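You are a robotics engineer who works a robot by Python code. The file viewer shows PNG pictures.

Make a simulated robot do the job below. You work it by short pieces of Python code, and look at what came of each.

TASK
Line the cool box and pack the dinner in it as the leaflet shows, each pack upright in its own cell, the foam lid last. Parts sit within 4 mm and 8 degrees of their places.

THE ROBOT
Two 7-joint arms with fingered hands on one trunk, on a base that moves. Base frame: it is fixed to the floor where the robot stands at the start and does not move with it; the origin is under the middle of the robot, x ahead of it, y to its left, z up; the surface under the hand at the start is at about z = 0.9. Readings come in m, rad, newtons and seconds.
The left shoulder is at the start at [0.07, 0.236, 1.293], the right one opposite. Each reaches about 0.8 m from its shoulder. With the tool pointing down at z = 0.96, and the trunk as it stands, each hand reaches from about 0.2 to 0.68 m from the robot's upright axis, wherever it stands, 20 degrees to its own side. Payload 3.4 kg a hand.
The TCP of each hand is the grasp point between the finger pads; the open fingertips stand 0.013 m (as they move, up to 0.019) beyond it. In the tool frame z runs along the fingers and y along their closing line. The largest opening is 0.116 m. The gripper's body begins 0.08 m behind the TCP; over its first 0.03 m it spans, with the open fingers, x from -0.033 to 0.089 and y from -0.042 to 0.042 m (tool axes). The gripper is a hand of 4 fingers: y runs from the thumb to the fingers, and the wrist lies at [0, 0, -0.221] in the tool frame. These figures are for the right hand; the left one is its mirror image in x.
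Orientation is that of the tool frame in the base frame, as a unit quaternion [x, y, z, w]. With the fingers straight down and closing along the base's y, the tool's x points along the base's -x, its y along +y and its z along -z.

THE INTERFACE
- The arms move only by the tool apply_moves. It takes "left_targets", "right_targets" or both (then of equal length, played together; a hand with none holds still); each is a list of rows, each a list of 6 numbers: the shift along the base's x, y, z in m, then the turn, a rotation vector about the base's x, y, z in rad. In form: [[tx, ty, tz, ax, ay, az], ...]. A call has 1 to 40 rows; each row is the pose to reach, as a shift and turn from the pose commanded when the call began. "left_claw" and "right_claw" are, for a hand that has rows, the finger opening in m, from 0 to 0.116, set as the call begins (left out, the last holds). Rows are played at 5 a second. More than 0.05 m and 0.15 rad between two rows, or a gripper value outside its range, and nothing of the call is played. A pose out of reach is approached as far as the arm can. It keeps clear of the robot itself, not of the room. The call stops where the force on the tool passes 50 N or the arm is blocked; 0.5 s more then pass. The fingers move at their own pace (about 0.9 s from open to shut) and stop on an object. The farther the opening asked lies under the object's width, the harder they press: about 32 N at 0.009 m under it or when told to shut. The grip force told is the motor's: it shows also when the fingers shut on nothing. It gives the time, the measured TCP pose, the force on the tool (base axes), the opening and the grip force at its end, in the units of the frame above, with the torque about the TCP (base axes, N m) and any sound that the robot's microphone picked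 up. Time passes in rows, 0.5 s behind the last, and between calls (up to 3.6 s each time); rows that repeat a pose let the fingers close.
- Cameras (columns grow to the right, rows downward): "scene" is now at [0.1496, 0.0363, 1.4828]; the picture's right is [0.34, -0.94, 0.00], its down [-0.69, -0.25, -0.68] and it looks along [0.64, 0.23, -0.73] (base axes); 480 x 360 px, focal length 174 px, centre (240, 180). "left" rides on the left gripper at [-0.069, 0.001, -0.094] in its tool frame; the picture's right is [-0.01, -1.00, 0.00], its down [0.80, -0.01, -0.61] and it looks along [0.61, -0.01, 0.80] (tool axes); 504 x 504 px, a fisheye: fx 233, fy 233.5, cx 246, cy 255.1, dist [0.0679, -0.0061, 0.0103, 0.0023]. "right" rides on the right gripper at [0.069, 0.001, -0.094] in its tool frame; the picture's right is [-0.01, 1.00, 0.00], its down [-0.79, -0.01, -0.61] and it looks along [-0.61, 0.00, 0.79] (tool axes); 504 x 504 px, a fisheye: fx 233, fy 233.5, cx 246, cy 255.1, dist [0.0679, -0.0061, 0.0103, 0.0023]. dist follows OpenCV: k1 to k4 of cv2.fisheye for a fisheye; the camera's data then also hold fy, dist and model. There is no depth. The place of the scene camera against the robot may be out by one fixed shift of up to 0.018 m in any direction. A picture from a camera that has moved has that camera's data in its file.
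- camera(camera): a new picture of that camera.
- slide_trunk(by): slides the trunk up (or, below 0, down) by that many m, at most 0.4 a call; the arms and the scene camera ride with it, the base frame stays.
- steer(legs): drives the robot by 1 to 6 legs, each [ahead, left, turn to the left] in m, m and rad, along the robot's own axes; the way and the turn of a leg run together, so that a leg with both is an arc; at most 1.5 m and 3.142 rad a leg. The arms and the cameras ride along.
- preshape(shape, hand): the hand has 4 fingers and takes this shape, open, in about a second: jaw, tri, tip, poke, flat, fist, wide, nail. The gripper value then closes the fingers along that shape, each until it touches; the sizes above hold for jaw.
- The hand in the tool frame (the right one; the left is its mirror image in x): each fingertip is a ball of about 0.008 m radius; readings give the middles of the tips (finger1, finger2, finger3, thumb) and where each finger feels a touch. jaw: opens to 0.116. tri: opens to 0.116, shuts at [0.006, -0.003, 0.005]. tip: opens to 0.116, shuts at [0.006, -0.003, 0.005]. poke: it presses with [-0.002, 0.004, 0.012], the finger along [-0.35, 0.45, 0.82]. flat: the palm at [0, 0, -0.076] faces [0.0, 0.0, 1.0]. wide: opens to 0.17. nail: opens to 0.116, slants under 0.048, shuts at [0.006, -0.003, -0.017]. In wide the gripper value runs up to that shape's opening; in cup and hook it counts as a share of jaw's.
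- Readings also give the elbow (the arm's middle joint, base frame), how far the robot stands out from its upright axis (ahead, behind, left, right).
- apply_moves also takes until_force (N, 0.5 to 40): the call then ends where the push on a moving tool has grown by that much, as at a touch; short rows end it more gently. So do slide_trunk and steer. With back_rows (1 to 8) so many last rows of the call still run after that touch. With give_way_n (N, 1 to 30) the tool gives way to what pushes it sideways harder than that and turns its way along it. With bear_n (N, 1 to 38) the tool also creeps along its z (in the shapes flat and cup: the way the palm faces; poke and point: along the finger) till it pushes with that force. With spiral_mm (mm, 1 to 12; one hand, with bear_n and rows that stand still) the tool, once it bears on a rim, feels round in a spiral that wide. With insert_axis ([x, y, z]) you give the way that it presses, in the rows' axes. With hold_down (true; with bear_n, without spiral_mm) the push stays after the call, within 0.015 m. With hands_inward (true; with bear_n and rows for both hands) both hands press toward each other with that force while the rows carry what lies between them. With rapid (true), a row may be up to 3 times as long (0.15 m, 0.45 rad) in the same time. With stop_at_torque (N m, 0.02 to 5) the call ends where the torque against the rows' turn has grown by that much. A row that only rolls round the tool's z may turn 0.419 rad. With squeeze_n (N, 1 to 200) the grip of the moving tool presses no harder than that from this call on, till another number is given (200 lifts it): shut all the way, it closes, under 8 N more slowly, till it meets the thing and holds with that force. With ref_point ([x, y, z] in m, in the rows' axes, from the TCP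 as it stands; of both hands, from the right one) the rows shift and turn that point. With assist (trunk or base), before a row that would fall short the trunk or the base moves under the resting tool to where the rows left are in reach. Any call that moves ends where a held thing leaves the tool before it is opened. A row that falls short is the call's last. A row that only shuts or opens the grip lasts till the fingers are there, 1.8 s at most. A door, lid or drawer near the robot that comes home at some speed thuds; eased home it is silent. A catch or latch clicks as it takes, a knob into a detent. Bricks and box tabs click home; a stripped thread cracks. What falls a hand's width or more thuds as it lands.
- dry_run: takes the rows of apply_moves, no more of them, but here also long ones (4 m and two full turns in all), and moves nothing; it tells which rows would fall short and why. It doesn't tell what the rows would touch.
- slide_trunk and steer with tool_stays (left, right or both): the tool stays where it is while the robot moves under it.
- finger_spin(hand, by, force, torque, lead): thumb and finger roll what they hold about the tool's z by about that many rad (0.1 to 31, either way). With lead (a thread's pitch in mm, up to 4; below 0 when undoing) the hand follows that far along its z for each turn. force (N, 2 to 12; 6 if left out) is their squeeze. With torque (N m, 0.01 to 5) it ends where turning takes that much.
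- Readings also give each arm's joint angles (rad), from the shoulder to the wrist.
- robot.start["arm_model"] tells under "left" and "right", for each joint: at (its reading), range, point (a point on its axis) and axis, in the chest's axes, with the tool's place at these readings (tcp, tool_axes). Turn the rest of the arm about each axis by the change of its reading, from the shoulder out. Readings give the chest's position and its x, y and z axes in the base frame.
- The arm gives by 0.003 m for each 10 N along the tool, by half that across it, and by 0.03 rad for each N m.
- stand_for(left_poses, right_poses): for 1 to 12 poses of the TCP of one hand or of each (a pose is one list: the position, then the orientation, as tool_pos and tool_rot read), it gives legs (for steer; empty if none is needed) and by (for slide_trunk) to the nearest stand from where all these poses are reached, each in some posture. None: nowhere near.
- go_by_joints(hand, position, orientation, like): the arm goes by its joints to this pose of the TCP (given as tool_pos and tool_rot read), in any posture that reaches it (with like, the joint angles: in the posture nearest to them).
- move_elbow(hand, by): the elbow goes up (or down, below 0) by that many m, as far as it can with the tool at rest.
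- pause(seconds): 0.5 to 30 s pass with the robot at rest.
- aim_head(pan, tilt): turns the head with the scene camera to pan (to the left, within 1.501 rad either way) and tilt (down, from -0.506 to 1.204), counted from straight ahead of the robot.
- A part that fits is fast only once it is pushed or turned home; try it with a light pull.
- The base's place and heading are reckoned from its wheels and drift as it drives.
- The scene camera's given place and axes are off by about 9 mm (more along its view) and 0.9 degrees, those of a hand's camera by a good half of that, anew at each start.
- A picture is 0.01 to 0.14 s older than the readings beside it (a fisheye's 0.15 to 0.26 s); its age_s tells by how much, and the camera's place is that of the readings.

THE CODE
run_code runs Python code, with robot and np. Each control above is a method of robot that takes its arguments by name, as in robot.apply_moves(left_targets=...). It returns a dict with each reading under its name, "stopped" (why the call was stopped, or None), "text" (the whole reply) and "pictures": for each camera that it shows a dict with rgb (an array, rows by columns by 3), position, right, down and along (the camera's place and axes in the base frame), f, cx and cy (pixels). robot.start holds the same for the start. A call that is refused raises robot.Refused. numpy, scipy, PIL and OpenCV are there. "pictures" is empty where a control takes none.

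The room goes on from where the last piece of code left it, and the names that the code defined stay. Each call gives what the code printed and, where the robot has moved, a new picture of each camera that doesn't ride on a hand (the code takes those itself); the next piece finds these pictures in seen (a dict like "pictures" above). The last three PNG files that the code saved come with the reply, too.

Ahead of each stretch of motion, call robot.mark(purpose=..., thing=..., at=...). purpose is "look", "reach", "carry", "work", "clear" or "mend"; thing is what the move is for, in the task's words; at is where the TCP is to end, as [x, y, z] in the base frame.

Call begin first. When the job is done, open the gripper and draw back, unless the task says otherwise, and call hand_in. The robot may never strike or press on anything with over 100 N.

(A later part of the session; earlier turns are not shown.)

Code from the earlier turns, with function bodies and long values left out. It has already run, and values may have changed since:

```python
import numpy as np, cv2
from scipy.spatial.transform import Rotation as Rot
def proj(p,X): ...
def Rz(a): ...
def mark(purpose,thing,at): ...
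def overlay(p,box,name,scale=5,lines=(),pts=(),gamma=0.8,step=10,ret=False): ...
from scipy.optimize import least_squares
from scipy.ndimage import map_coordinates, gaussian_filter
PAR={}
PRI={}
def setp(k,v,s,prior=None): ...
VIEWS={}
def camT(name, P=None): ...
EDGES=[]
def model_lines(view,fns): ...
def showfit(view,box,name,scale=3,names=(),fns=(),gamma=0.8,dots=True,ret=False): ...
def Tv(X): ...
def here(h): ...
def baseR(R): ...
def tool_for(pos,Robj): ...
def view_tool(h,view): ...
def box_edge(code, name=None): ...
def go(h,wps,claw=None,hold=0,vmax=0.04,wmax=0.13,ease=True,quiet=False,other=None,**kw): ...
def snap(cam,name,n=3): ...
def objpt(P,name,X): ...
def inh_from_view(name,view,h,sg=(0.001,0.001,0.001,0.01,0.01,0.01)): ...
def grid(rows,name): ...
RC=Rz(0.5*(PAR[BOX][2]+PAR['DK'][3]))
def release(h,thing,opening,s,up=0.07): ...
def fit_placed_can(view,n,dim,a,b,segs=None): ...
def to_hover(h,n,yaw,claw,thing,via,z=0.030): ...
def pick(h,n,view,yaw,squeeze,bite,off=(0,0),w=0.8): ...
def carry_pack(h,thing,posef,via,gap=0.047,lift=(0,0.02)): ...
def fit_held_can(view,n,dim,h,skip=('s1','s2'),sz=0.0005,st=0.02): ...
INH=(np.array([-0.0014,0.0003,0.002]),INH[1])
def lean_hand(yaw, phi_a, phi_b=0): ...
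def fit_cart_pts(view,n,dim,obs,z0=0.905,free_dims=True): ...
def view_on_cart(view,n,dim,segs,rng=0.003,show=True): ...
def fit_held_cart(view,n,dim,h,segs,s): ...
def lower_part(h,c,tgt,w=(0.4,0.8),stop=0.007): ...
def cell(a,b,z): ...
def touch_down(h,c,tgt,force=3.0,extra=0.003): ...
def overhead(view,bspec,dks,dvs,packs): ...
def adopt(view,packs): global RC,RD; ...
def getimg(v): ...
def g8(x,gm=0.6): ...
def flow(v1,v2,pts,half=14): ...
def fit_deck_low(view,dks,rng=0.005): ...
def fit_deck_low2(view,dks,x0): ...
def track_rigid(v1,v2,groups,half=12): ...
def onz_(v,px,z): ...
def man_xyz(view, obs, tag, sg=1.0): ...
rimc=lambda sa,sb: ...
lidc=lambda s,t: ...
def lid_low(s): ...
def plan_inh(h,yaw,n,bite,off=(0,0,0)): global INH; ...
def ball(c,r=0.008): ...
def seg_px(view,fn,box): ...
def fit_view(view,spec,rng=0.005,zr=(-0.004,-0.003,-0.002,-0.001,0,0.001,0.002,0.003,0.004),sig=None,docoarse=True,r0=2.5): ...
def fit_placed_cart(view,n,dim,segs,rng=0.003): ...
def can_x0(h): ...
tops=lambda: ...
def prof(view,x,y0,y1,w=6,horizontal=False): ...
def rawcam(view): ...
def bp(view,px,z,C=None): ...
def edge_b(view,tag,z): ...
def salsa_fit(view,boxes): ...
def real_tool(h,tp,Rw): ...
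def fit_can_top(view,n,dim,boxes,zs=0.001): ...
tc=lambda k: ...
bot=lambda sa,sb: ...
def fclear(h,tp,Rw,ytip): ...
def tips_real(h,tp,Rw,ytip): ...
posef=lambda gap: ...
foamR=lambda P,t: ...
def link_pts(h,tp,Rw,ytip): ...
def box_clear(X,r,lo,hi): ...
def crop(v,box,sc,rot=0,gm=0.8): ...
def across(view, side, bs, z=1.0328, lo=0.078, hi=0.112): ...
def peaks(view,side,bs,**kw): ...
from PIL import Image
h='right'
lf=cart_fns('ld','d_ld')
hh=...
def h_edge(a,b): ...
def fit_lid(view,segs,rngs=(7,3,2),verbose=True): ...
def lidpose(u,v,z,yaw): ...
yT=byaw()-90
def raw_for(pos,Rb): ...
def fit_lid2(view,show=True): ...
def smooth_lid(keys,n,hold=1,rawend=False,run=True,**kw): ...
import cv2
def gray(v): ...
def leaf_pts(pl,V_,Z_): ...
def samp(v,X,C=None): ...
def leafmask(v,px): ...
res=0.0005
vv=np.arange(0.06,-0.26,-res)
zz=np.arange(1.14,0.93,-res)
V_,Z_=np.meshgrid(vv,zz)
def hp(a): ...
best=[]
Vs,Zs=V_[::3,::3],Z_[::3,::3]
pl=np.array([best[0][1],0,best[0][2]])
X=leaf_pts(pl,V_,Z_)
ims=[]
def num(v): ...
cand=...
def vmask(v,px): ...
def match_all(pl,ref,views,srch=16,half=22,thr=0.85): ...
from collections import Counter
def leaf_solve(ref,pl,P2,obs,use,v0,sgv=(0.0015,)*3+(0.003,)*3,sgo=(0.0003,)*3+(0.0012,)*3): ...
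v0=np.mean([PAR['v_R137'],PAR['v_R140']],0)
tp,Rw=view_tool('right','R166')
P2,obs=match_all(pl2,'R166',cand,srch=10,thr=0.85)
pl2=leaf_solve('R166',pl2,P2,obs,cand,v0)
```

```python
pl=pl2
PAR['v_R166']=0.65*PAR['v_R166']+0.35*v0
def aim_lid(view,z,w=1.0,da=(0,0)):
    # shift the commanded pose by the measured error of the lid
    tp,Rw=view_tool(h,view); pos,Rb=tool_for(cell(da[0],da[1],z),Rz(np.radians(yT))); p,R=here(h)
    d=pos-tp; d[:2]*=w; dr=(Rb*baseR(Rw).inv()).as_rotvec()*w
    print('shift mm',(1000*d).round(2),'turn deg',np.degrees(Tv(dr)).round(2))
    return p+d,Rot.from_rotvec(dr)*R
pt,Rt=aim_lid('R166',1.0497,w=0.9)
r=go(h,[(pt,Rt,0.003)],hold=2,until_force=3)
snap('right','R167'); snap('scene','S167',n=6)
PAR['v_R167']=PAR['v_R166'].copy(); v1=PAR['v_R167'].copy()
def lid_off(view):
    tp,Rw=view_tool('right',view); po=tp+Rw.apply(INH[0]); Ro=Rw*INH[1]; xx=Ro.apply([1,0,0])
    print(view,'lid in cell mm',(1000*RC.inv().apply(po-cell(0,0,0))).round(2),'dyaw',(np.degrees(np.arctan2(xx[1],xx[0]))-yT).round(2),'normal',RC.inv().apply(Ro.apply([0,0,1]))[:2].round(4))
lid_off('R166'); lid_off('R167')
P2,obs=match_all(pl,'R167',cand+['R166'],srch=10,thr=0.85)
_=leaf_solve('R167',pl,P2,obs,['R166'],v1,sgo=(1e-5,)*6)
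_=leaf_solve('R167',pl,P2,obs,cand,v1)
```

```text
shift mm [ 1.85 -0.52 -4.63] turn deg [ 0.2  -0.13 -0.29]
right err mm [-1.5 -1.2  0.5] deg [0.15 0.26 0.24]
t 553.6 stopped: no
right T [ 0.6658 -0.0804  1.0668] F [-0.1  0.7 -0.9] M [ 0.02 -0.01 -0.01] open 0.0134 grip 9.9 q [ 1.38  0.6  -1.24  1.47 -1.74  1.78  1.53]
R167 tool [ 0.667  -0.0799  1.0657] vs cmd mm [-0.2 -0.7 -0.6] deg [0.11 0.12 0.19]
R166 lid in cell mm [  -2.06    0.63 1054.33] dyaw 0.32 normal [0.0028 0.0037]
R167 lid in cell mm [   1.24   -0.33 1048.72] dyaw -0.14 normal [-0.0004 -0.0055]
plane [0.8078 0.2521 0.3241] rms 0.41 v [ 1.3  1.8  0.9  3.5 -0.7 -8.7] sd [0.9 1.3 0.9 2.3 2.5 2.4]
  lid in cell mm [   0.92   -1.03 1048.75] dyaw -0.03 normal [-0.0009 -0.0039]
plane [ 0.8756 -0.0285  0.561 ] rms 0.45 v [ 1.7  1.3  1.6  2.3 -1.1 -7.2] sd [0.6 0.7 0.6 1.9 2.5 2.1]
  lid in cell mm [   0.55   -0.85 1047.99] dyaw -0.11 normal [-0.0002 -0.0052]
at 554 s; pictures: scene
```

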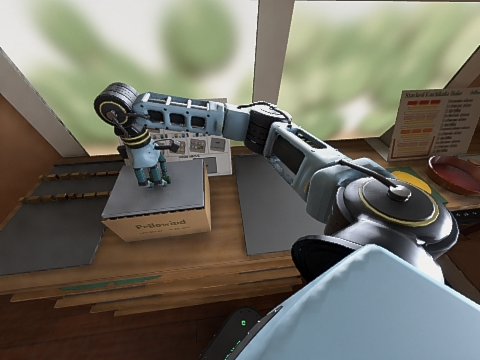

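```python
fr=0.003; uu=np.arange(-1.2,0.55,fr); fv=np.arange(-0.5,1.3,fr); FU,FV=np.meshgrid(uu,fv); FX=np.stack([FU,FV,0*FU],-1)
def floormask(v,px):
    x,y=px[...,0],px[...,1]
    return vmask(v,px)&(x>np.interp(y,[90,200,260,300],[432,405,392,390]))&(y>105)&(y<290)
def match_floor(ref,views,srch=10,half=24,thr=0.8):
    a,px=samp(ref,FX); me=cv2.erode(floormask(ref,px).astype('uint8'),np.ones((2*half+5,)*2,'uint8')); A_=hp(a).astype('float32')
    pts=cv2.goodFeaturesToTrack(cv2.GaussianBlur(a.astype('float32'),(0,0),1.5),40,0.005,18,mask=me,blockSize=21)[:,0].astype(int)
    obs=[(ref,i,px[y,x]) for i,(x,y) in enumerate(pts)]
    for v in views:
        b,pb=samp(v,FX); mb=cv2.erode(vmask(v,pb).astype('uint8'),np.ones((2*half+5,)*2,'uint8')); B_=hp(b).astype('float32'); C=camT(v)
        for i,(x,y) in enumerate(pts):
            if not mb[y,x] or min(x,y)<half+srch or y+half+srch>=B_.shape[0] or x+half+srch>=B_.shape[1]: continue
            R_=cv2.matchTemplate(B_[y-half-srch:y+half+srch+1,x-half-srch:x+half+srch+1],A_[y-half:y+half+1,x-half:x+half+1],cv2.TM_CCOEFF_NORMED)
            j,k=np.unravel_index(R_.argmax(),R_.shape)
            if R_[j,k]<thr or not(0<j<2*srch and 0<k<2*srch): continue
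            dx=k-srch+0.5*(R_[j,k-1]-R_[j,k+1])/(R_[j,k-1]-2*R_[j,k]+R_[j,k+1]); dy=j-srch+0.5*(R_[j-1,k]-R_[j+1,k])/(R_[j-1,k]-2*R_[j,k]+R_[j+1,k])
            obs.append((v,i,proj(C,np.array([uu[0]+(x+dx)*fr,fv[0]+(y+dy)*fr,0]))))
    return np.array([[uu[x],fv[y]] for x,y in pts]),obs
def joint(free,use,ref,v0s,sgv=(0.001,)*3+(0.003,)*3,sgo=(0.0003,)*3+(0.0012,)*3):
    others=[v for v in free if v!=ref]
    P2,ob=match_all(pl,ref,use+others,srch=10,thr=0.85); F2,of=match_floor(ref,[v for v in use if v[0]=='R' and num(v)>133]+others)
    n,m=len(P2),len(F2); ob=ob+[(v,i+n,p) for v,i,p in of]
    print('floor',Counter(o[0] for o in of))
    vs=free+sorted(set(o[0] for o in ob)-set(free)); base={v:PAR['v_'+v].copy() for v in vs}; base.update({v:v0s.copy() for v in free})
    by={v:(np.array([o[1] for o in ob if o[0]==v]),np.array([o[2] for o in ob if o[0]==v])) for v in vs}; i0=3+2*n+2*m
    def f(x):
        P=dict(PAR); Q=x[3:i0].reshape(-1,2); X=np.vstack([leaf_pts(x[:3],Q[:n,0],Q[:n,1]),np.c_[Q[n:],np.zeros(m)]]); out=[]
        for k,v in enumerate(vs):
            d=x[i0+6*k:i0+6+6*k]; P['v_'+v]=base[v]+d; i,px=by[v]
            e=((proj(camT(v,P),X[i])-px)/(0.12 if v in free else 0.3)).ravel(); out+=[e/np.sqrt(1+np.abs(e)/2),d/np.array(sgv if v in free else sgo)]
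        return np.concatenate(out)
    s=least_squares(f,np.r_[pl,P2.ravel(),F2.ravel(),np.zeros(6*len(vs))],x_scale=0.001,max_nfev=15); sd=np.sqrt(np.diag(np.linalg.inv(s.jac.T@s.jac)))
    print('plane',s.x[:3].round(4),'rms',s.fun.std().round(2))
    for k,v in enumerate(free):
        PAR['v_'+v]=base[v]+s.x[i0+6*k:i0+6+6*k]; print((1000*PAR['v_'+v]).round(1),'sd',(1000*sd[i0+6*k:i0+6+6*k]).round(1)); lid_off(v)
v00=np.mean([PAR['v_R%d'%i] for i in (137,138,139,140,145,149)],0); print((1000*v00).round(1))
joint(['R166','R167'],[v for v in cand if v[0]=='R' and num(v)>133],'R167',v00)
joint(['R166','R167'],cand,'R167',v00)
```

```text
[ 1.2  1.3  0.3  1.6 -1.5 -7. ]
floor Counter({'R167': 40, 'R166': 40, 'R137': 35, 'R140': 33, 'R145': 33, 'R138': 31, 'R149': 28, 'R150': 28, 'R146': 25, 'R139': 23, 'R147': 20, 'R153': 17, 'R152': 14, 'R151': 12})
plane [ 0.8742 -0.0256  0.5761] rms 0.45
[ 1.   2.7  0.8  1.5 -1.6 -9.1] sd [0.4 0.3 0.3 0.6 0.4 0.5]
R166 lid in cell mm [  -1.96    0.82 1055.1 ] dyaw 0.42 normal [0.0013 0.0032]
[ 1.6  2.1  0.1  3.2  0.  -6.8] sd [0.4 0.3 0.3 0.6 0.4 0.5]
R167 lid in cell mm [   0.49   -1.21 1049.59] dyaw -0.09 normal [ 0.0009 -0.0043]
floor Counter({'R167': 40, 'R166': 40, 'R137': 35, 'R140': 33, 'R145': 33, 'R138': 32, 'R149': 28, 'R150': 28, 'R146': 25, 'R139': 24, 'R147': 20, 'R153': 17, 'R152': 14, 'R151': 12})
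plane [ 0.8759 -0.0342  0.5658] rms 0.48
[ 1.   2.5  1.5  1.7 -0.5 -8.6] sd [0.3 0.2 0.2 0.6 0.4 0.5]
R166 lid in cell mm [  -2.09    1.   1054.42] dyaw 0.43 normal [0.0025 0.0033]
[ 1.6  1.9  0.8  3.4  1.1 -6.4] sd [0.3 0.2 0.2 0.6 0.4 0.5]
R167 lid in cell mm [   0.33   -1.05 1048.89] dyaw -0.08 normal [ 0.002  -0.0041]
at 554 s; pictures: none, as the robot has not moved
```

```python
pt,Rt=aim_lid('R167',1.0405,w=0.75)
p,R=here(h)
r=go(h,[(np.r_[pt[:2],p[2]-0.001],Rt,0.002),(pt,Rt,0.002)],hold=2,until_force=2.5,ease=False)
snap('right','R168'); snap('scene','S168',n=6)
PAR['v_R168']=PAR['v_R167'].copy()
joint(['R167','R168'],cand,'R168',v00)
inh_from_view('ld','R168',h,sg=(0.004,0.004,0.004,0.04,0.03,0.03))
fit_lid2('R168',show=False)
showfit('R168',(0,20,504,400),'a.png',scale=3,fns=[box_edge(s) for s in ('No','Fo','Lo')],dots=False)
Image.fromarray(np.clip(VIEWS['S168']['p']['rgb'],0,255).astype('uint8')).crop((80,130,240,250)).resize((1440,1080),Image.LANCZOS).save('c.png')
```

```text
shift mm [-0.32  0.82 -8.38] turn deg [-0.17 -0.1   0.06]
right err mm [-0.1 -0.9 -0.2] deg [0.36 0.11 0.12]
t 555.2 stopped: no
right T [ 0.6669 -0.0793  1.0578] F [-1.3  0.6  1.3] M [ 0.  -0.1  0. ] open 0.0134 grip 10.3 q [ 1.37  0.6  -1.24  1.47 -1.76  1.76  1.53]
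R168 tool [ 0.6674 -0.0788  1.0573] vs cmd mm [ 0.5 -0.5 -0.6] deg [0.26 0.11 0.08]
floor Counter({'R168': 40, 'R167': 40, 'R137': 34, 'R140': 33, 'R138': 32, 'R145': 32, 'R149': 27, 'R150': 26, 'R146': 25, 'R139': 23, 'R147': 20, 'R153': 17, 'R152': 14, 'R151': 12})
plane [ 0.8758 -0.0336  0.5635] rms 0.46
[ 1.5  1.9  0.8  3.4  1.2 -6.5] sd [0.3 0.2 0.2 0.6 0.4 0.5]
R167 lid in cell mm [   0.43   -1.01 1048.83] dyaw -0.07 normal [ 0.002  -0.0041]
[ 1.9  2.2  0.3  2.4  0.8 -8.2] sd [0.3 0.2 0.2 0.6 0.4 0.5]
R168 lid in cell mm [   0.56    0.14 1041.14] dyaw -0.05 normal [-0.0011 -0.0046]
n 124 median|r| 0.17 rms 0.32
R168 lid [ 664.8  -76.4 1040.7] [-86.52   2.65   0.04] edges [26, 40, 28, 6, 3, 6, 7, 4, 4]
in tool [-0.85  0.46 17.58] rel deg [2.83 0.28 0.23]
at 555 s; pictures: scene, a.png, c.png
```

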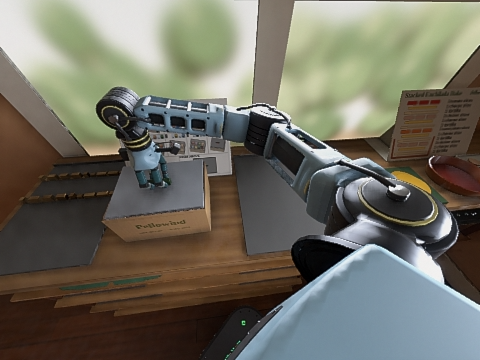

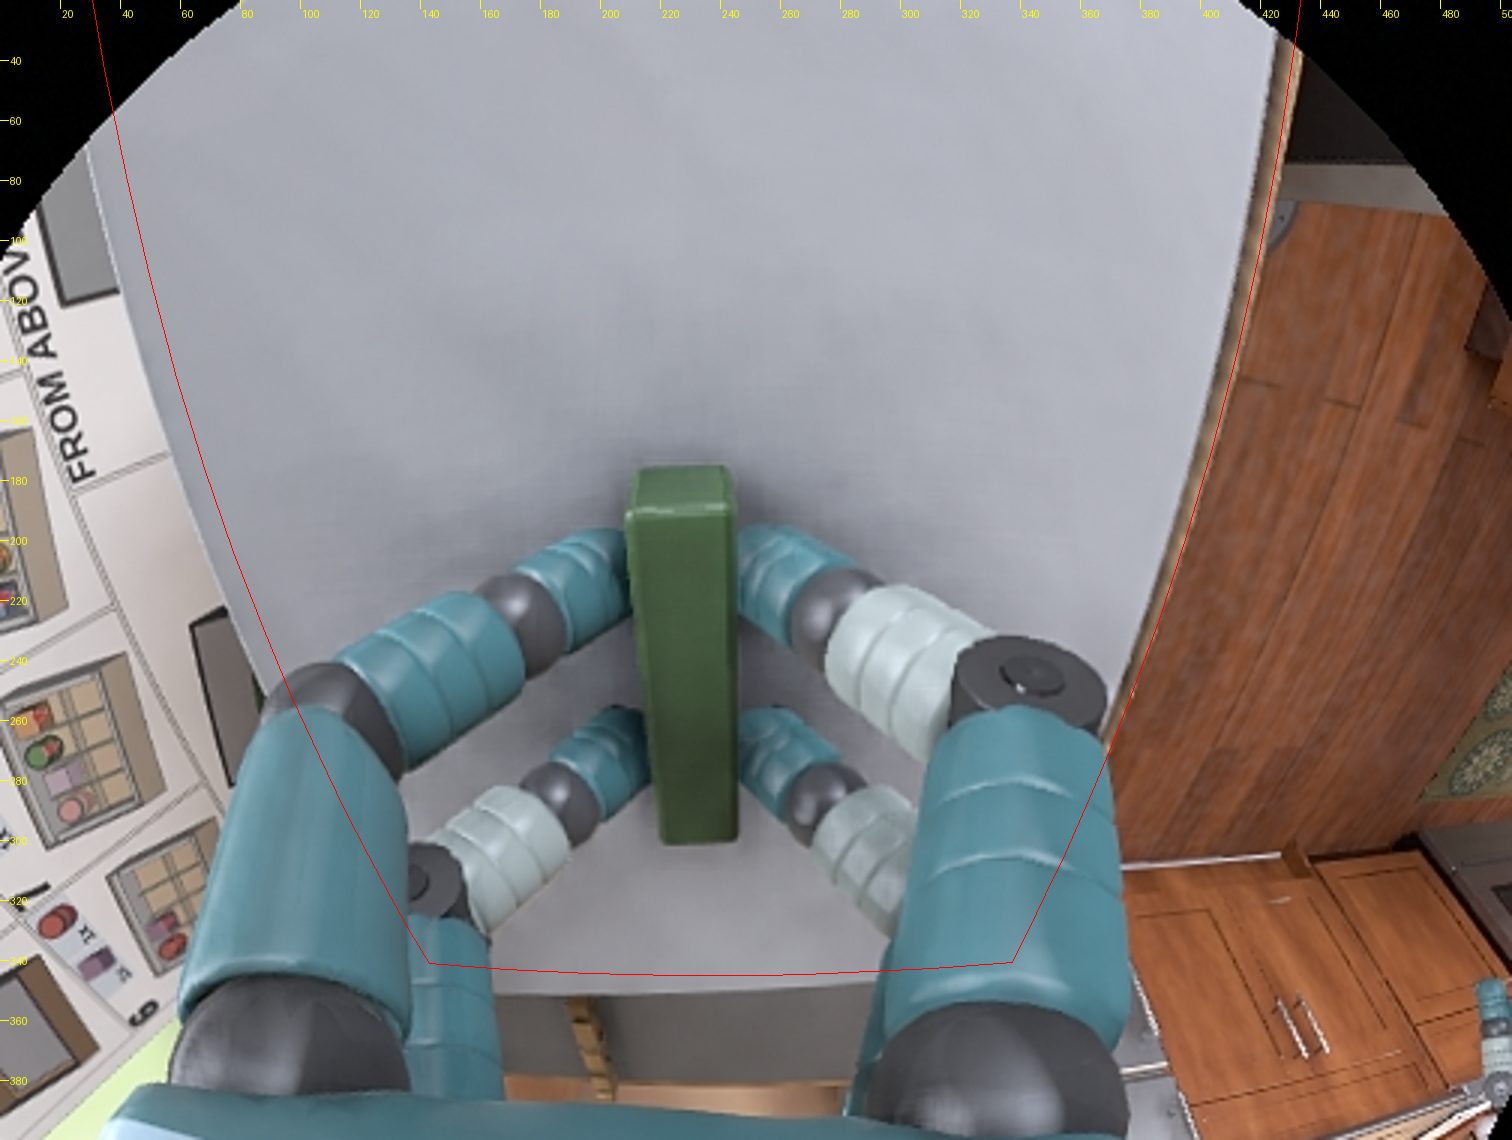

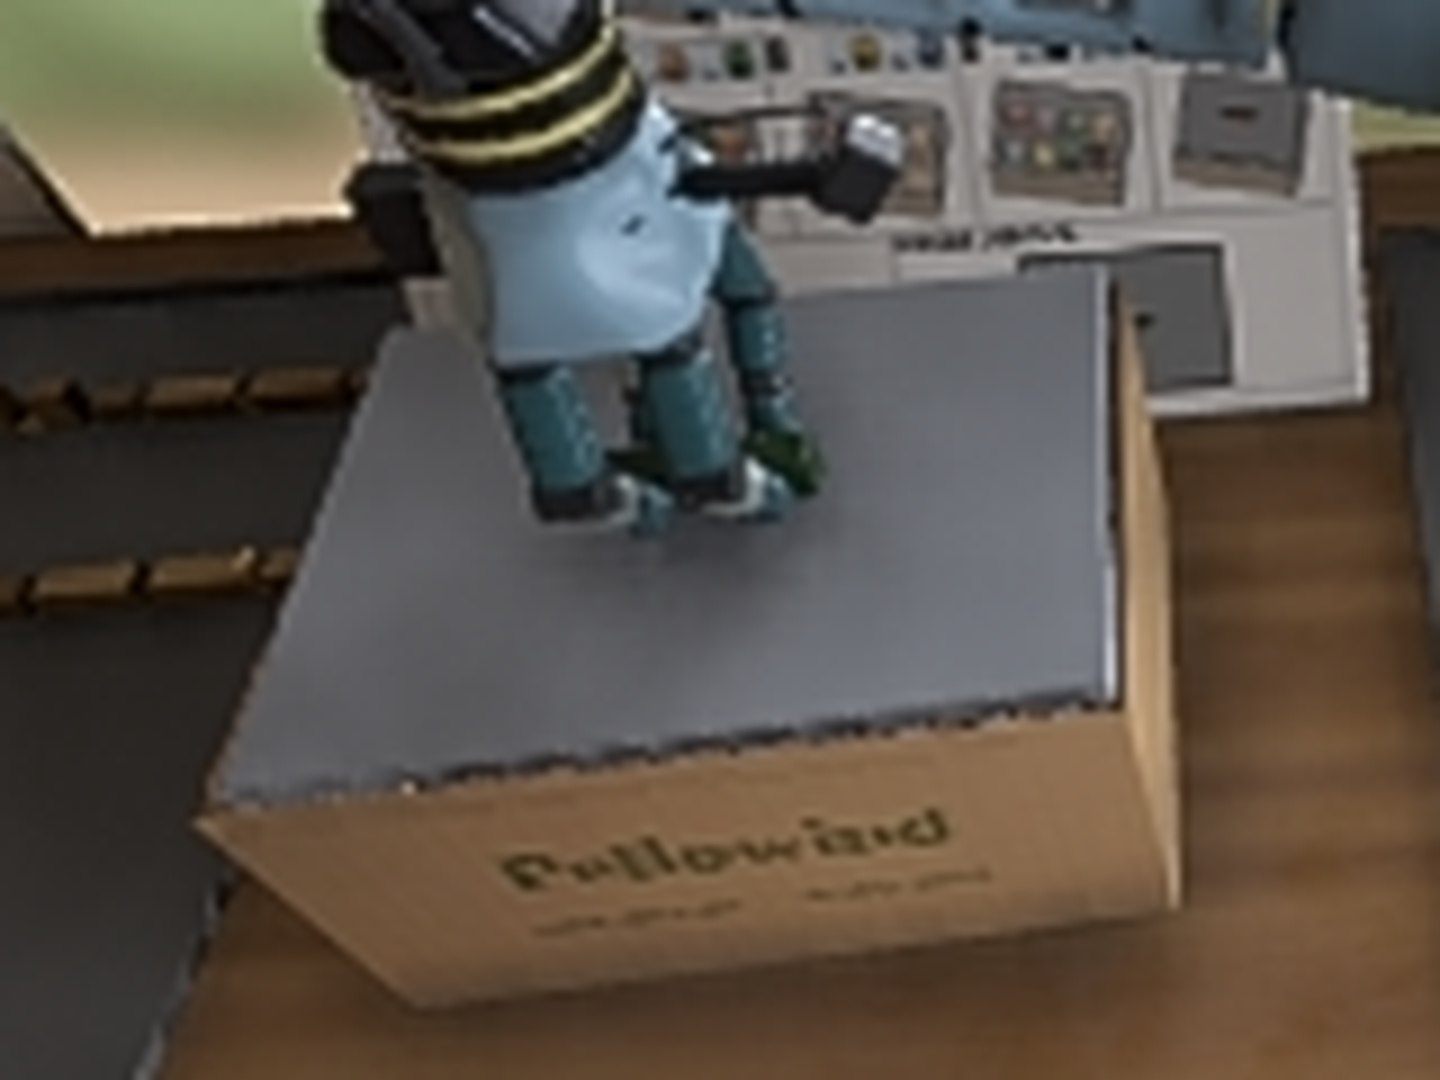

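```python
fn=[box_edge('No'),box_edge('Ni'),lf['tR']]
a=[overlay(VIEWS['R168']['p'],b,'x.png',14,lines=model_lines('R168',f),gamma=0.8,step=10,ret=True) for f in (fn,[]) for b in [(410,50,440,90),(395,130,425,170),(370,215,400,255)]]
grid([a[:3],a[3:]],'a.png')
C=camT('R168'); img=np.asarray(VIEWS['R168']['p']['rgb'],float)
for b_ in (-0.10,-0.07,-0.04,-0.01):
    aa=np.arange(-0.103,-0.090,0.0005); X=np.array([cell(a_,b_,1.0328) for a_ in aa]); acc=0
    for db in np.linspace(-0.004,0.004,9):
        px=proj(C,X+RC.apply([0,db,0])); acc=acc+np.stack([map_coordinates(img[...,c],[px[:,1]-0.5,px[:,0]-0.5],order=1) for c in range(3)],-1)/9
    print(b_,' '.join('%.1f:%d/%d'%(1000*a_,c[0],c[2]) for a_,c in zip(aa,acc)))
for sx in (-1,1):
    for sy in (-1,1): print([ (1000*RC.inv().apply(objpt(PAR,'ld',np.array([sx*0.12885,sy*0.0941,z]))-cell(0,0,0))).round(1) for z in (0,-0.012)])
```

```text
-0.1 -103.0:15/8 -102.5:14/4 -102.0:22/3 -101.5:77/42 -101.0:152/101 -100.5:163/104 -100.0:155/95 -99.5:140/84 -99.0:125/75 -98.5:109/67 -98.0:96/59 -97.5:84/52 -97.0:73/47 -96.5:64/44 -96.0:82/72 -95.5:134/135 -95.0:169/179 -94.5:183/197 -94.0:179/195 -93.5:177/192 -93.0:175/191 -92.5:174/190 -92.0:174/189 -91.5:173/189 -91.0:173/188 -90.5:173/188
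-0.07 -103.0:103/38 -102.5:100/37 -102.0:92/30 -101.5:91/31 -101.0:115/54 -100.5:142/81 -100.0:150/90 -99.5:146/89 -99.0:134/82 -98.5:119/72 -98.0:107/65 -97.5:98/60 -97.0:88/56 -96.5:77/53 -96.0:89/75 -95.5:133/131 -95.0:164/171 -94.5:181/193 -94.0:179/193 -93.5:175/190 -93.0:174/188 -92.5:172/186 -92.0:171/185 -91.5:171/185 -91.0:170/184 -90.5:170/184
-0.04 -103.0:105/43 -102.5:102/42 -102.0:99/41 -101.5:93/37 -101.0:94/40 -100.5:113/59 -100.0:135/80 -99.5:141/87 -99.0:136/84 -98.5:126/77 -98.0:116/71 -97.5:106/65 -97.0:98/62 -96.5:91/63 -96.0:97/79 -95.5:125/118 -95.0:155/158 -94.5:171/180 -94.0:170/183 -93.5:168/181 -93.0:166/180 -92.5:165/179 -92.0:165/178 -91.5:165/178 -91.0:165/178 -90.5:164/178
-0.01 -103.0:98/40 -102.5:98/40 -102.0:97/40 -101.5:96/39 -101.0:98/41 -100.5:110/53 -100.0:126/69 -99.5:131/76 -99.0:128/76 -98.5:120/72 -98.0:108/65 -97.5:94/56 -97.0:82/50 -96.5:73/49 -96.0:82/67 -95.5:113/108 -95.0:148/151 -94.5:167/176 -94.0:170/182 -93.5:167/181 -93.0:166/179 -92.5:165/178 -92.0:164/178 -91.5:164/177 -91.0:163/176 -90.5:163/176
[array([ -93.2,  129. , 1036.5]), array([ -92.6,  129. , 1024.5])]
[array([  94.8,  129.2, 1045.2]), array([  95.4,  129.3, 1033.2])]
[array([ -92.9, -128.7, 1036.3]), array([ -92.3, -128.7, 1024.3])]
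[array([  95.1, -128.5, 1045. ]), array([  95.7, -128.4, 1033. ])]
at 555 s; pictures: a.png
```

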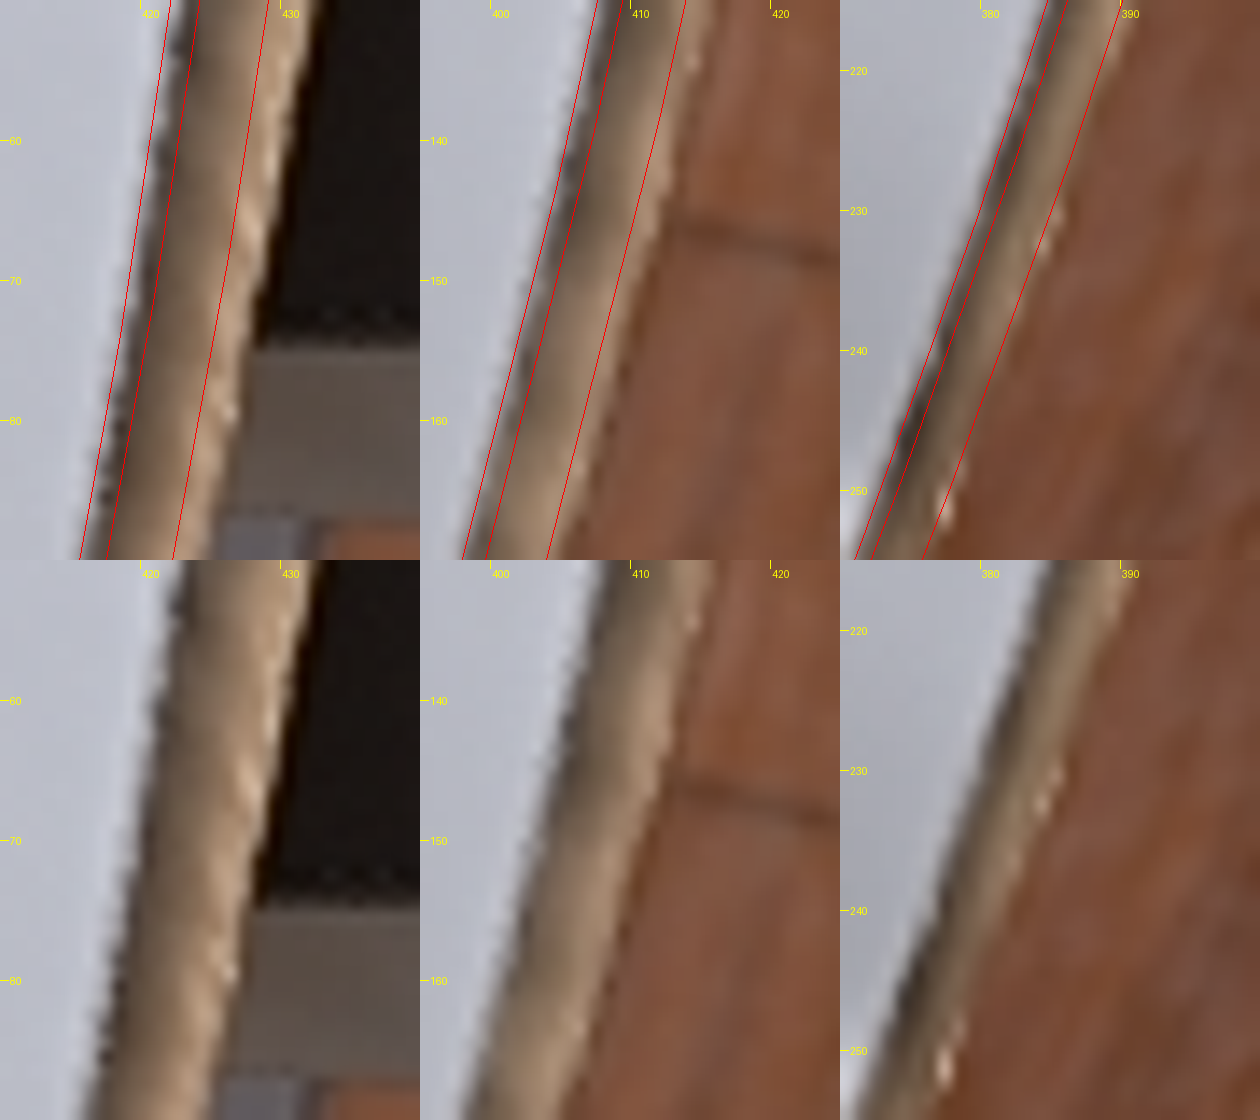

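```python
p,R=here(h)
d=RC.apply([-0.0021,0,0]); Rn=Rot.from_rotvec([0,0,np.radians(-0.2)])*R
r=go(h,[(p+d+[0,0,0.0005],Rn,0.0012),(p+d+[0,0,0.0003],Rn,0.0012),(p+d-[0,0,0.0105],Rn,0.0018)],hold=1,until_force=3,ease=False)
snap('right','R169'); snap('scene','S169',n=6)
PAR['v_R169']=PAR['v_R168'].copy()
joint(['R168','R169'],cand,'R169',v00)
PRI['ld']=PAR['ld'].copy(); inh_from_view('ld','R169',h,sg=(0.004,0.004,0.004,0.04,0.05,0.03))
fit_lid2('R169',show=False)
Image.fromarray(np.clip(VIEWS['R169']['p']['rgb'],0,255).astype('uint8')).crop((0,20,504,400)).resize((1512,1140),Image.LANCZOS).save('a.png')
Image.fromarray(np.clip(VIEWS['S169']['p']['rgb'],0,255).astype('uint8')).crop((80,130,240,250)).resize((1440,1080),Image.LANCZOS).save('c.png')
```

```text
right err mm [-0.8 -1.8  0.4] deg [0.32 0.36 0.22]
t 557.3 stopped: no
right T [ 0.664  -0.0802  1.0479] F [1.1 1.6 0.8] M [-0.05  0.02 -0.01] open 0.0135 grip 10.3 q [ 1.35  0.6  -1.25  1.48 -1.76  1.74  1.54]
R169 tool [ 0.6644 -0.0806  1.0481] vs cmd mm [-0.4 -2.2  0.6] deg [0.22 0.37 0.37]
floor Counter({'R169': 40, 'R168': 39, 'R137': 33, 'R138': 31, 'R140': 31, 'R145': 31, 'R149': 28, 'R150': 27, 'R146': 23, 'R139': 21, 'R147': 19, 'R153': 14, 'R151': 12, 'R152': 12})
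plane [ 0.8764 -0.0389  0.5589] rms 0.43
[ 2.2  2.1  0.2  2.4  0.6 -8.2] sd [0.4 0.2 0.3 0.6 0.4 0.5]
R168 lid in cell mm [   0.29   -0.03 1041.24] dyaw -0.06 normal [-0.0013 -0.0046]
[ 1.2  2.1  0.7  2.3 -2.1 -7.8] sd [0.4 0.2 0.3 0.6 0.4 0.5]
R169 lid in cell mm [  -1.5    -1.42 1031.49] dyaw -0.09 normal [ 0.0013 -0.0042]
n 131 median|r| 0.08 rms 0.25
R169 lid [ 662.6  -78.1 1031.2] [-86.63   0.83  -0.  ] edges [39, 40, 22, 6, 3, 6, 7, 4, 4]
in tool [-0.83  0.68 17.43] rel deg [1.14 0.25 0.16]
at 557 s; pictures: scene, a.png, c.png
```

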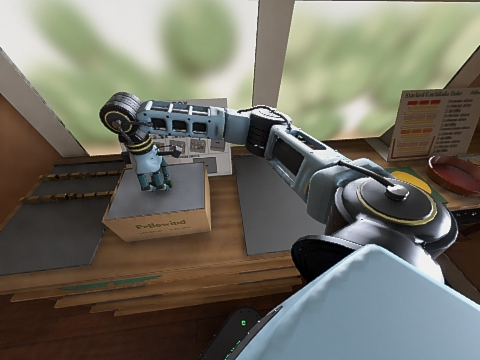

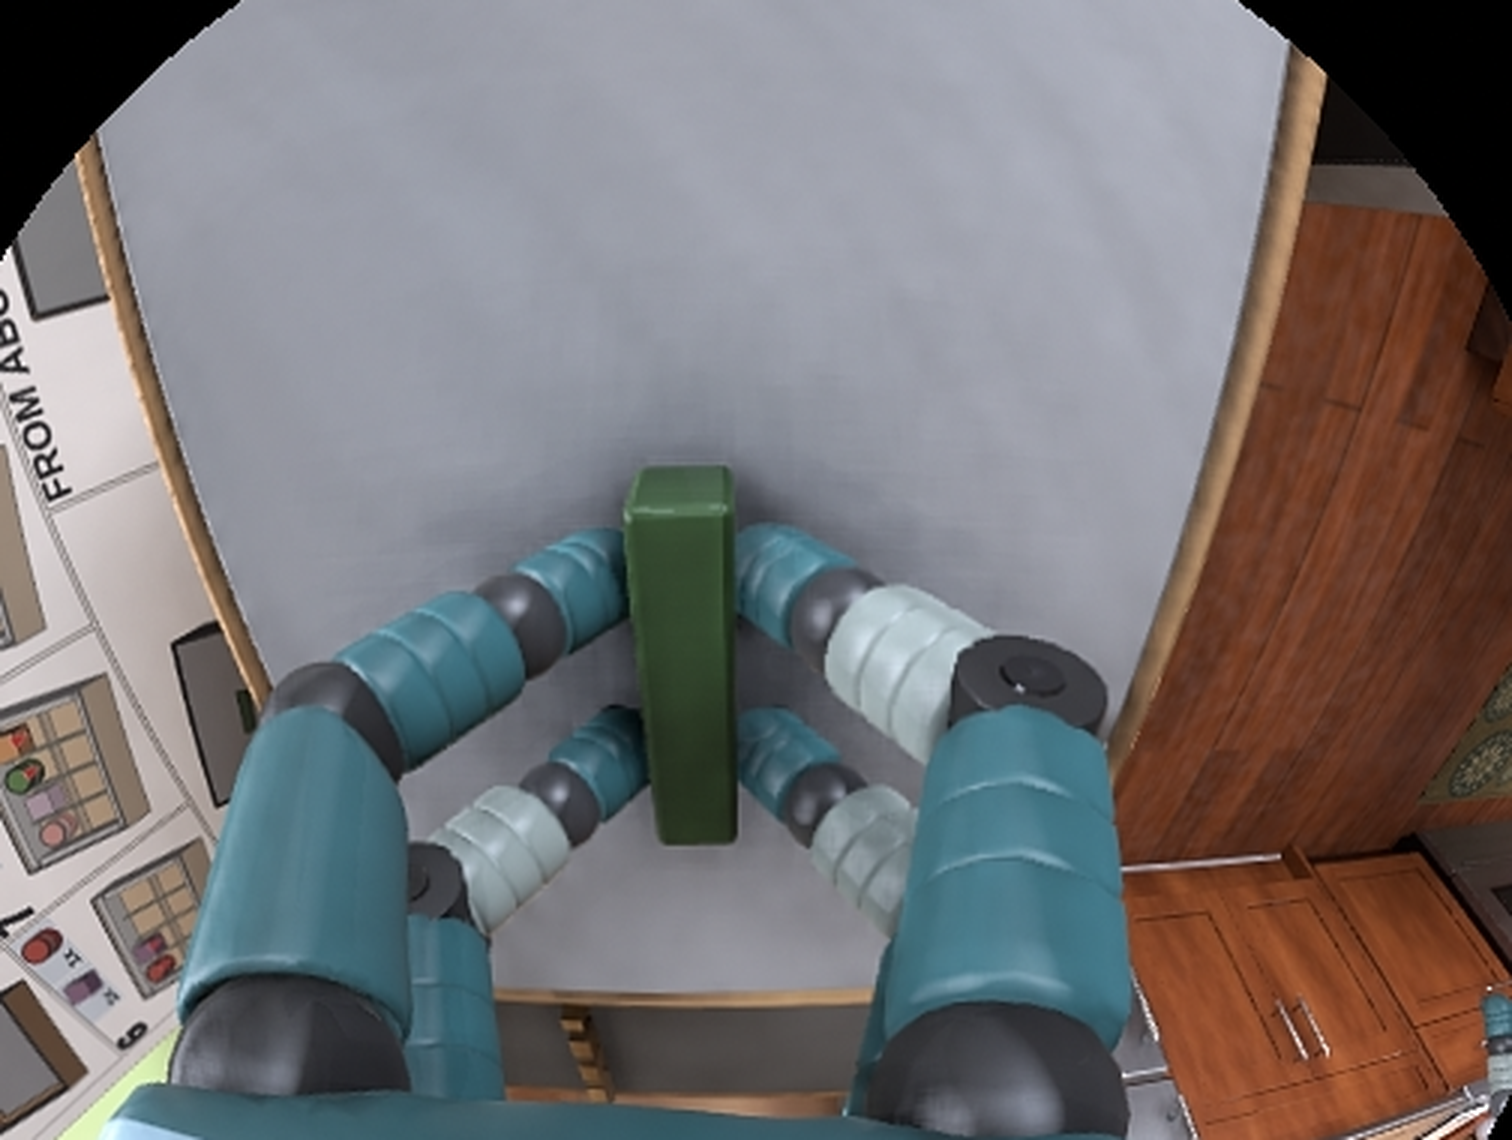

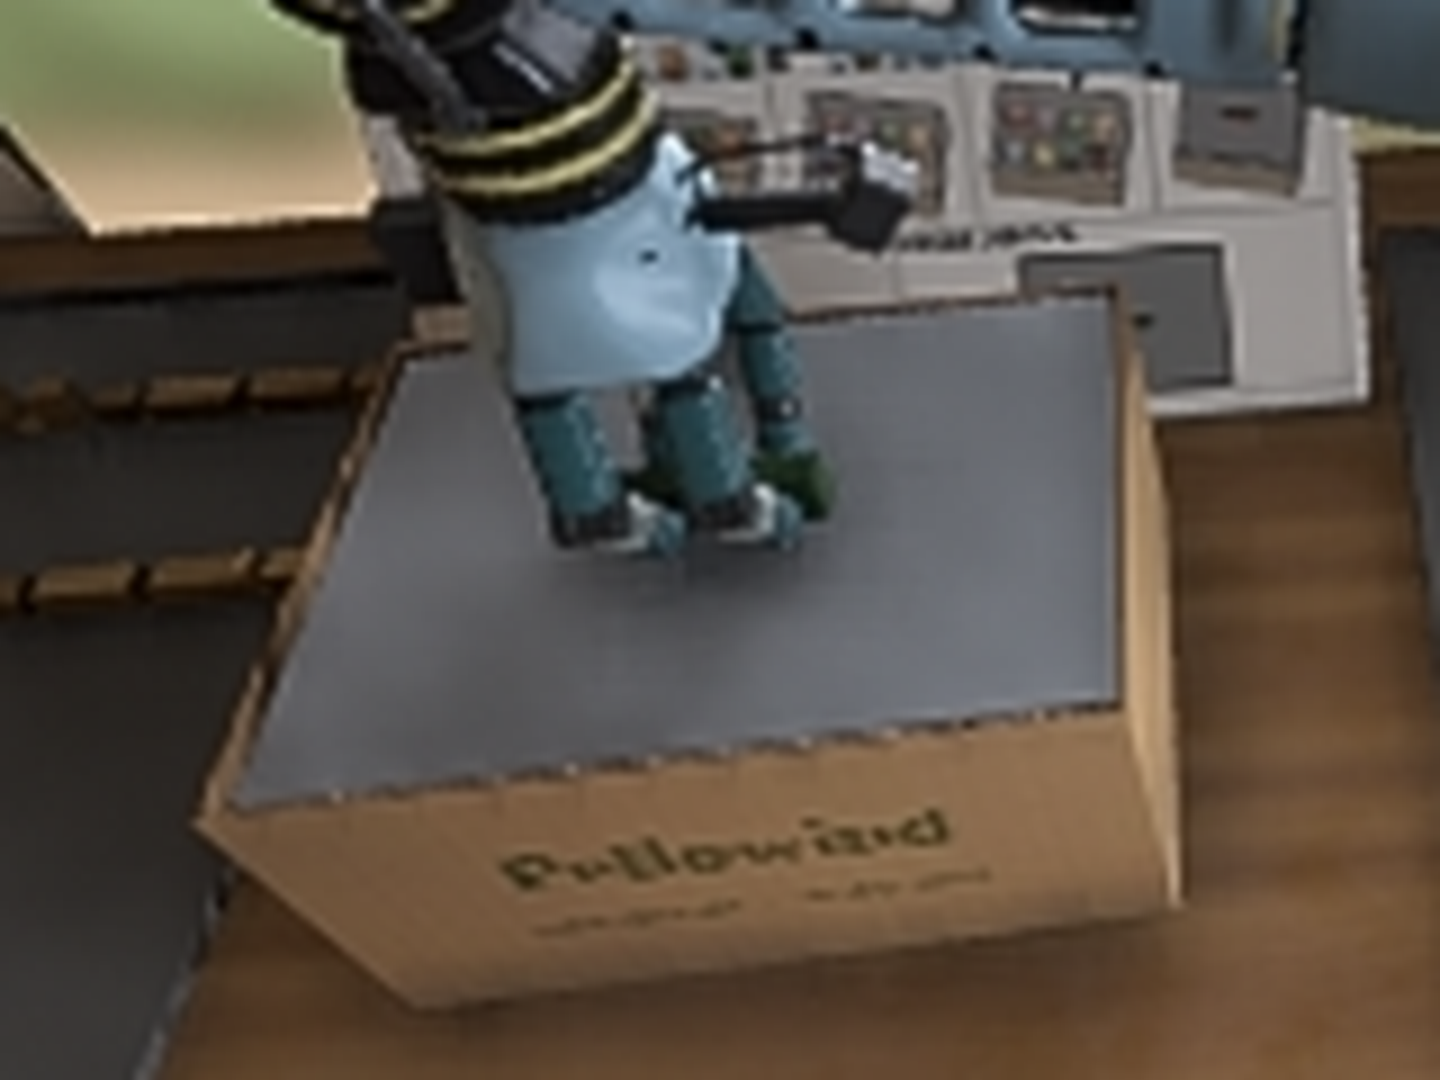

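```python
p,R=here(h)
mark('work','foam lid',p-[0,0,0.002])
r=go(h,[(p+RC.apply([0,0.0010,0])-[0,0,0.003],R,0.001)],hold=1,until_force=3,ease=False)
snap('right','R170')
PAR['v_R170']=PAR['v_R169'].copy()
joint(['R169','R170'],cand,'R170',v00)
inh_from_view('ld','R170',h,sg=(0.004,0.004,0.004,0.04,0.05,0.03))
fit_lid2('R170',show=False)
print((1000*RC.inv().apply(PAR['ld'][:3]-cell(0,0,0))).round(1))
Image.fromarray(np.clip(VIEWS['R170']['p']['rgb'],0,255).astype('uint8')).crop((0,20,504,400)).resize((1512,1140),Image.LANCZOS).save('a.png')
```

```text
right err mm [-0.1 -2.3  3.1] deg [0.32 0.36 0.32]
t 558.5 stopped: stopped in row 4 (right hand): the force on the tool changed by as much as 
right T [ 0.6647 -0.0798  1.0476] F [-0.1 -0.4  0.1] M [-0.01  0.02 -0.01] open 0.0135 grip 9.5 q [ 1.35  0.6  -1.25  1.47 -1.76  1.74  1.53]
R170 tool [ 0.6647 -0.0798  1.0479] vs cmd mm [-0.1 -1.3  0.4] deg [0.15 0.33 0.33]
floor Counter({'R170': 40, 'R169': 40, 'R137': 32, 'R138': 31, 'R140': 30, 'R145': 29, 'R149': 25, 'R150': 25, 'R139': 23, 'R146': 23, 'R147': 19, 'R153': 15, 'R151': 13, 'R152': 13})
plane [ 0.8766 -0.0422  0.5608] rms 0.43
[ 1.5  2.   0.5  2.2 -2.3 -7.9] sd [0.4 0.2 0.3 0.6 0.4 0.5]
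R169 lid in cell mm [  -1.75   -1.6  1031.64] dyaw -0.09 normal [ 0.0011 -0.0043]
[ 1.3  1.8  0.7  2.  -0.1 -7.9] sd [0.4 0.2 0.3 0.6 0.4 0.5]
R170 lid in cell mm [  -1.51   -0.75 1031.15] dyaw -0.05 normal [ 0.0022 -0.0033]
n 130 median|r| 0.12 rms 0.31
R170 lid [ 662.5  -77.4 1031. ] [-86.6    0.56  -0.03] edges [39, 40, 21, 6, 3, 6, 7, 4, 4]
in tool [-0.8   0.7  17.35] rel deg [0.93 0.27 0.15]
[  -1.3   -0.7 1031. ]
at 559 s; pictures: scene, a.png
```

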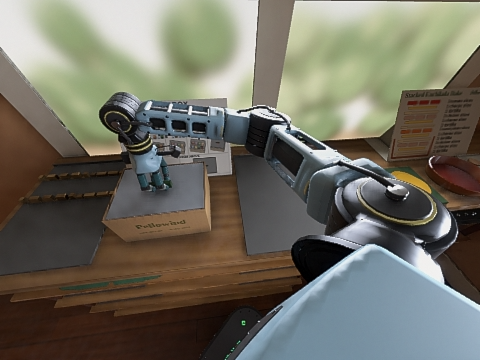

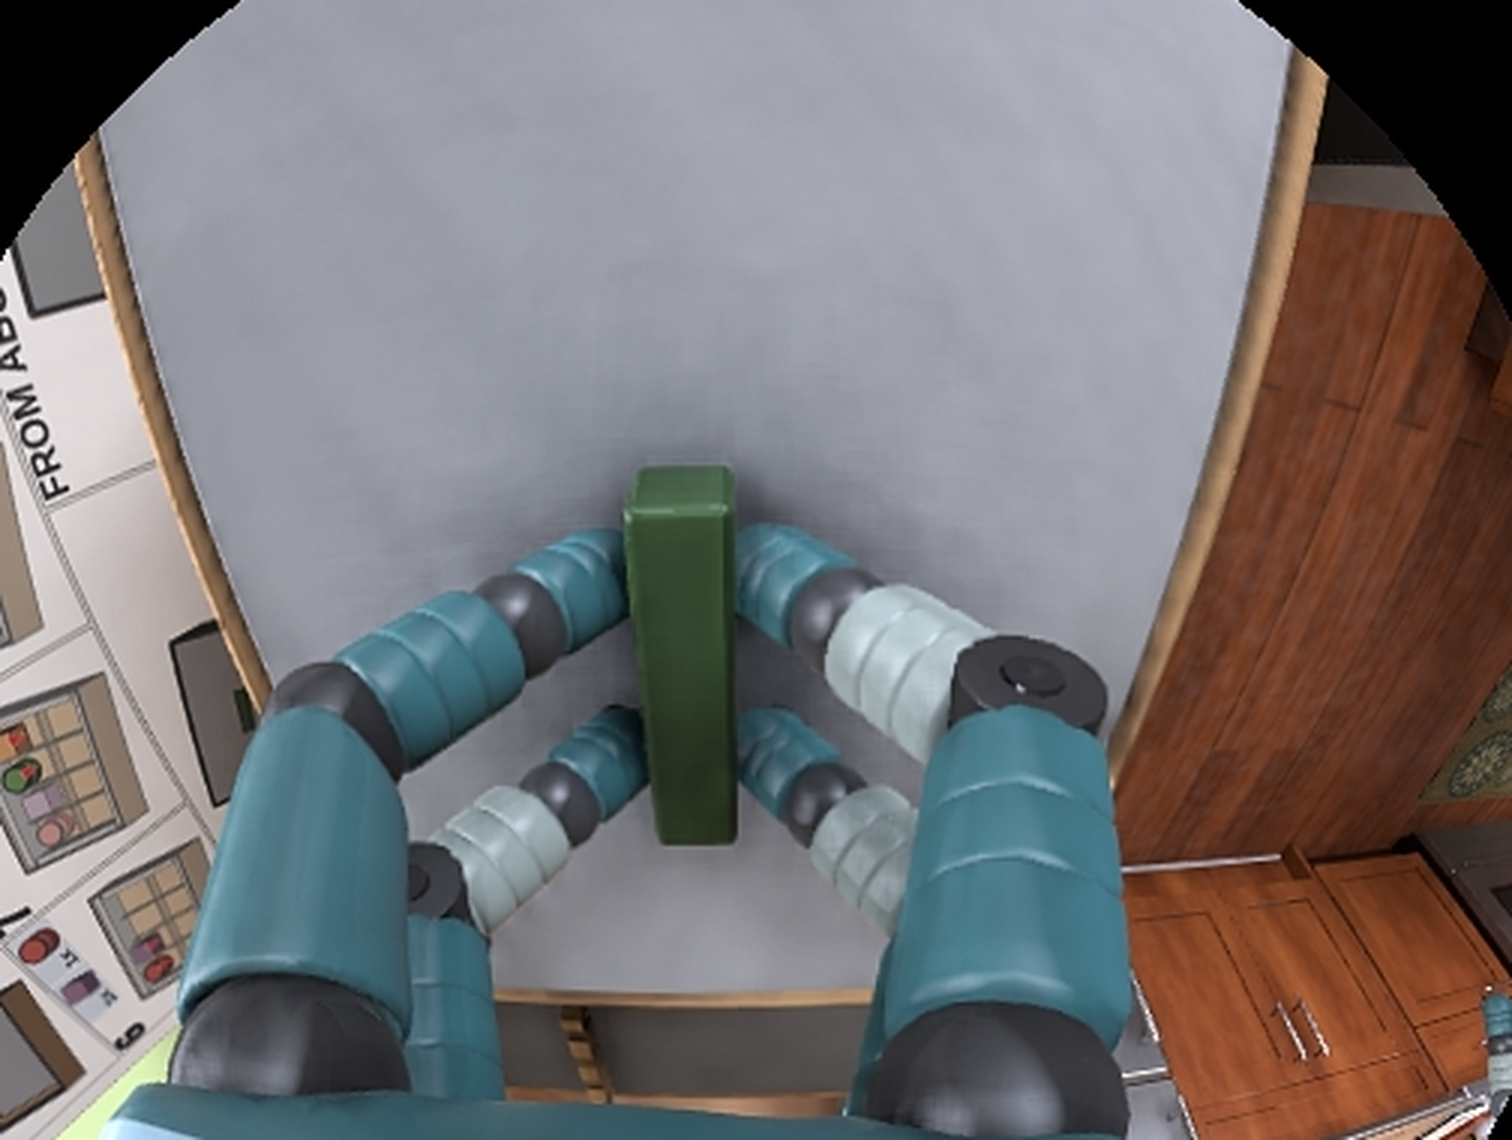

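```python
p,R=here(h)
mark('clear','foam lid',p+[0,0,0.09])
go(h,[(p+[0,0,0.0008],R)],claw=0.036,hold=2,quiet=True)
r=go(h,[(p+[0,0,0.022],R,0.008),(p+[0,0,0.09],R,0.025)],hold=2)
snap('right','R171'); snap('scene','S171',n=6)
PAR['v_R171']=PAR['v_R170'].copy()
setp('ld',list(PAR['ld'][:4])+[0,0],[0.004,0.004,0.004,0.04,0.03,0.03])
showfit('R171',(0,0,504,400),'a.png',scale=3,fns=[box_edge(s) for s in ('No','Fo','Lo','Ro')]+[lf[k] for k in ('tN','tF','tL','tR')]+list(hh.values()),dots=False)
Image.fromarray(np.clip(VIEWS['R171']['p']['rgb'],0,255).astype('uint8')).crop((0,0,504,400)).resize((1512,1200),Image.LANCZOS).save('b.png')
```

```text
right err mm [-1.7 -0.3  0. ] deg [0.32 0.36 0.32]
t 562.1 stopped: no
right T [ 0.6632 -0.0788  1.1375] F [-0.3  0.6  0.1] M [ 0.01 -0.    0.02] open 0.037 grip 0.0 q [ 1.61  0.59 -1.34  1.42 -1.56  1.82  1.54]
R171 tool [ 0.6646 -0.0785  1.1379] vs cmd mm [-0.2  0.   0.4] deg [0.25 0.24 0.33]
at 562 s; pictures: scene, a.png, b.png
```

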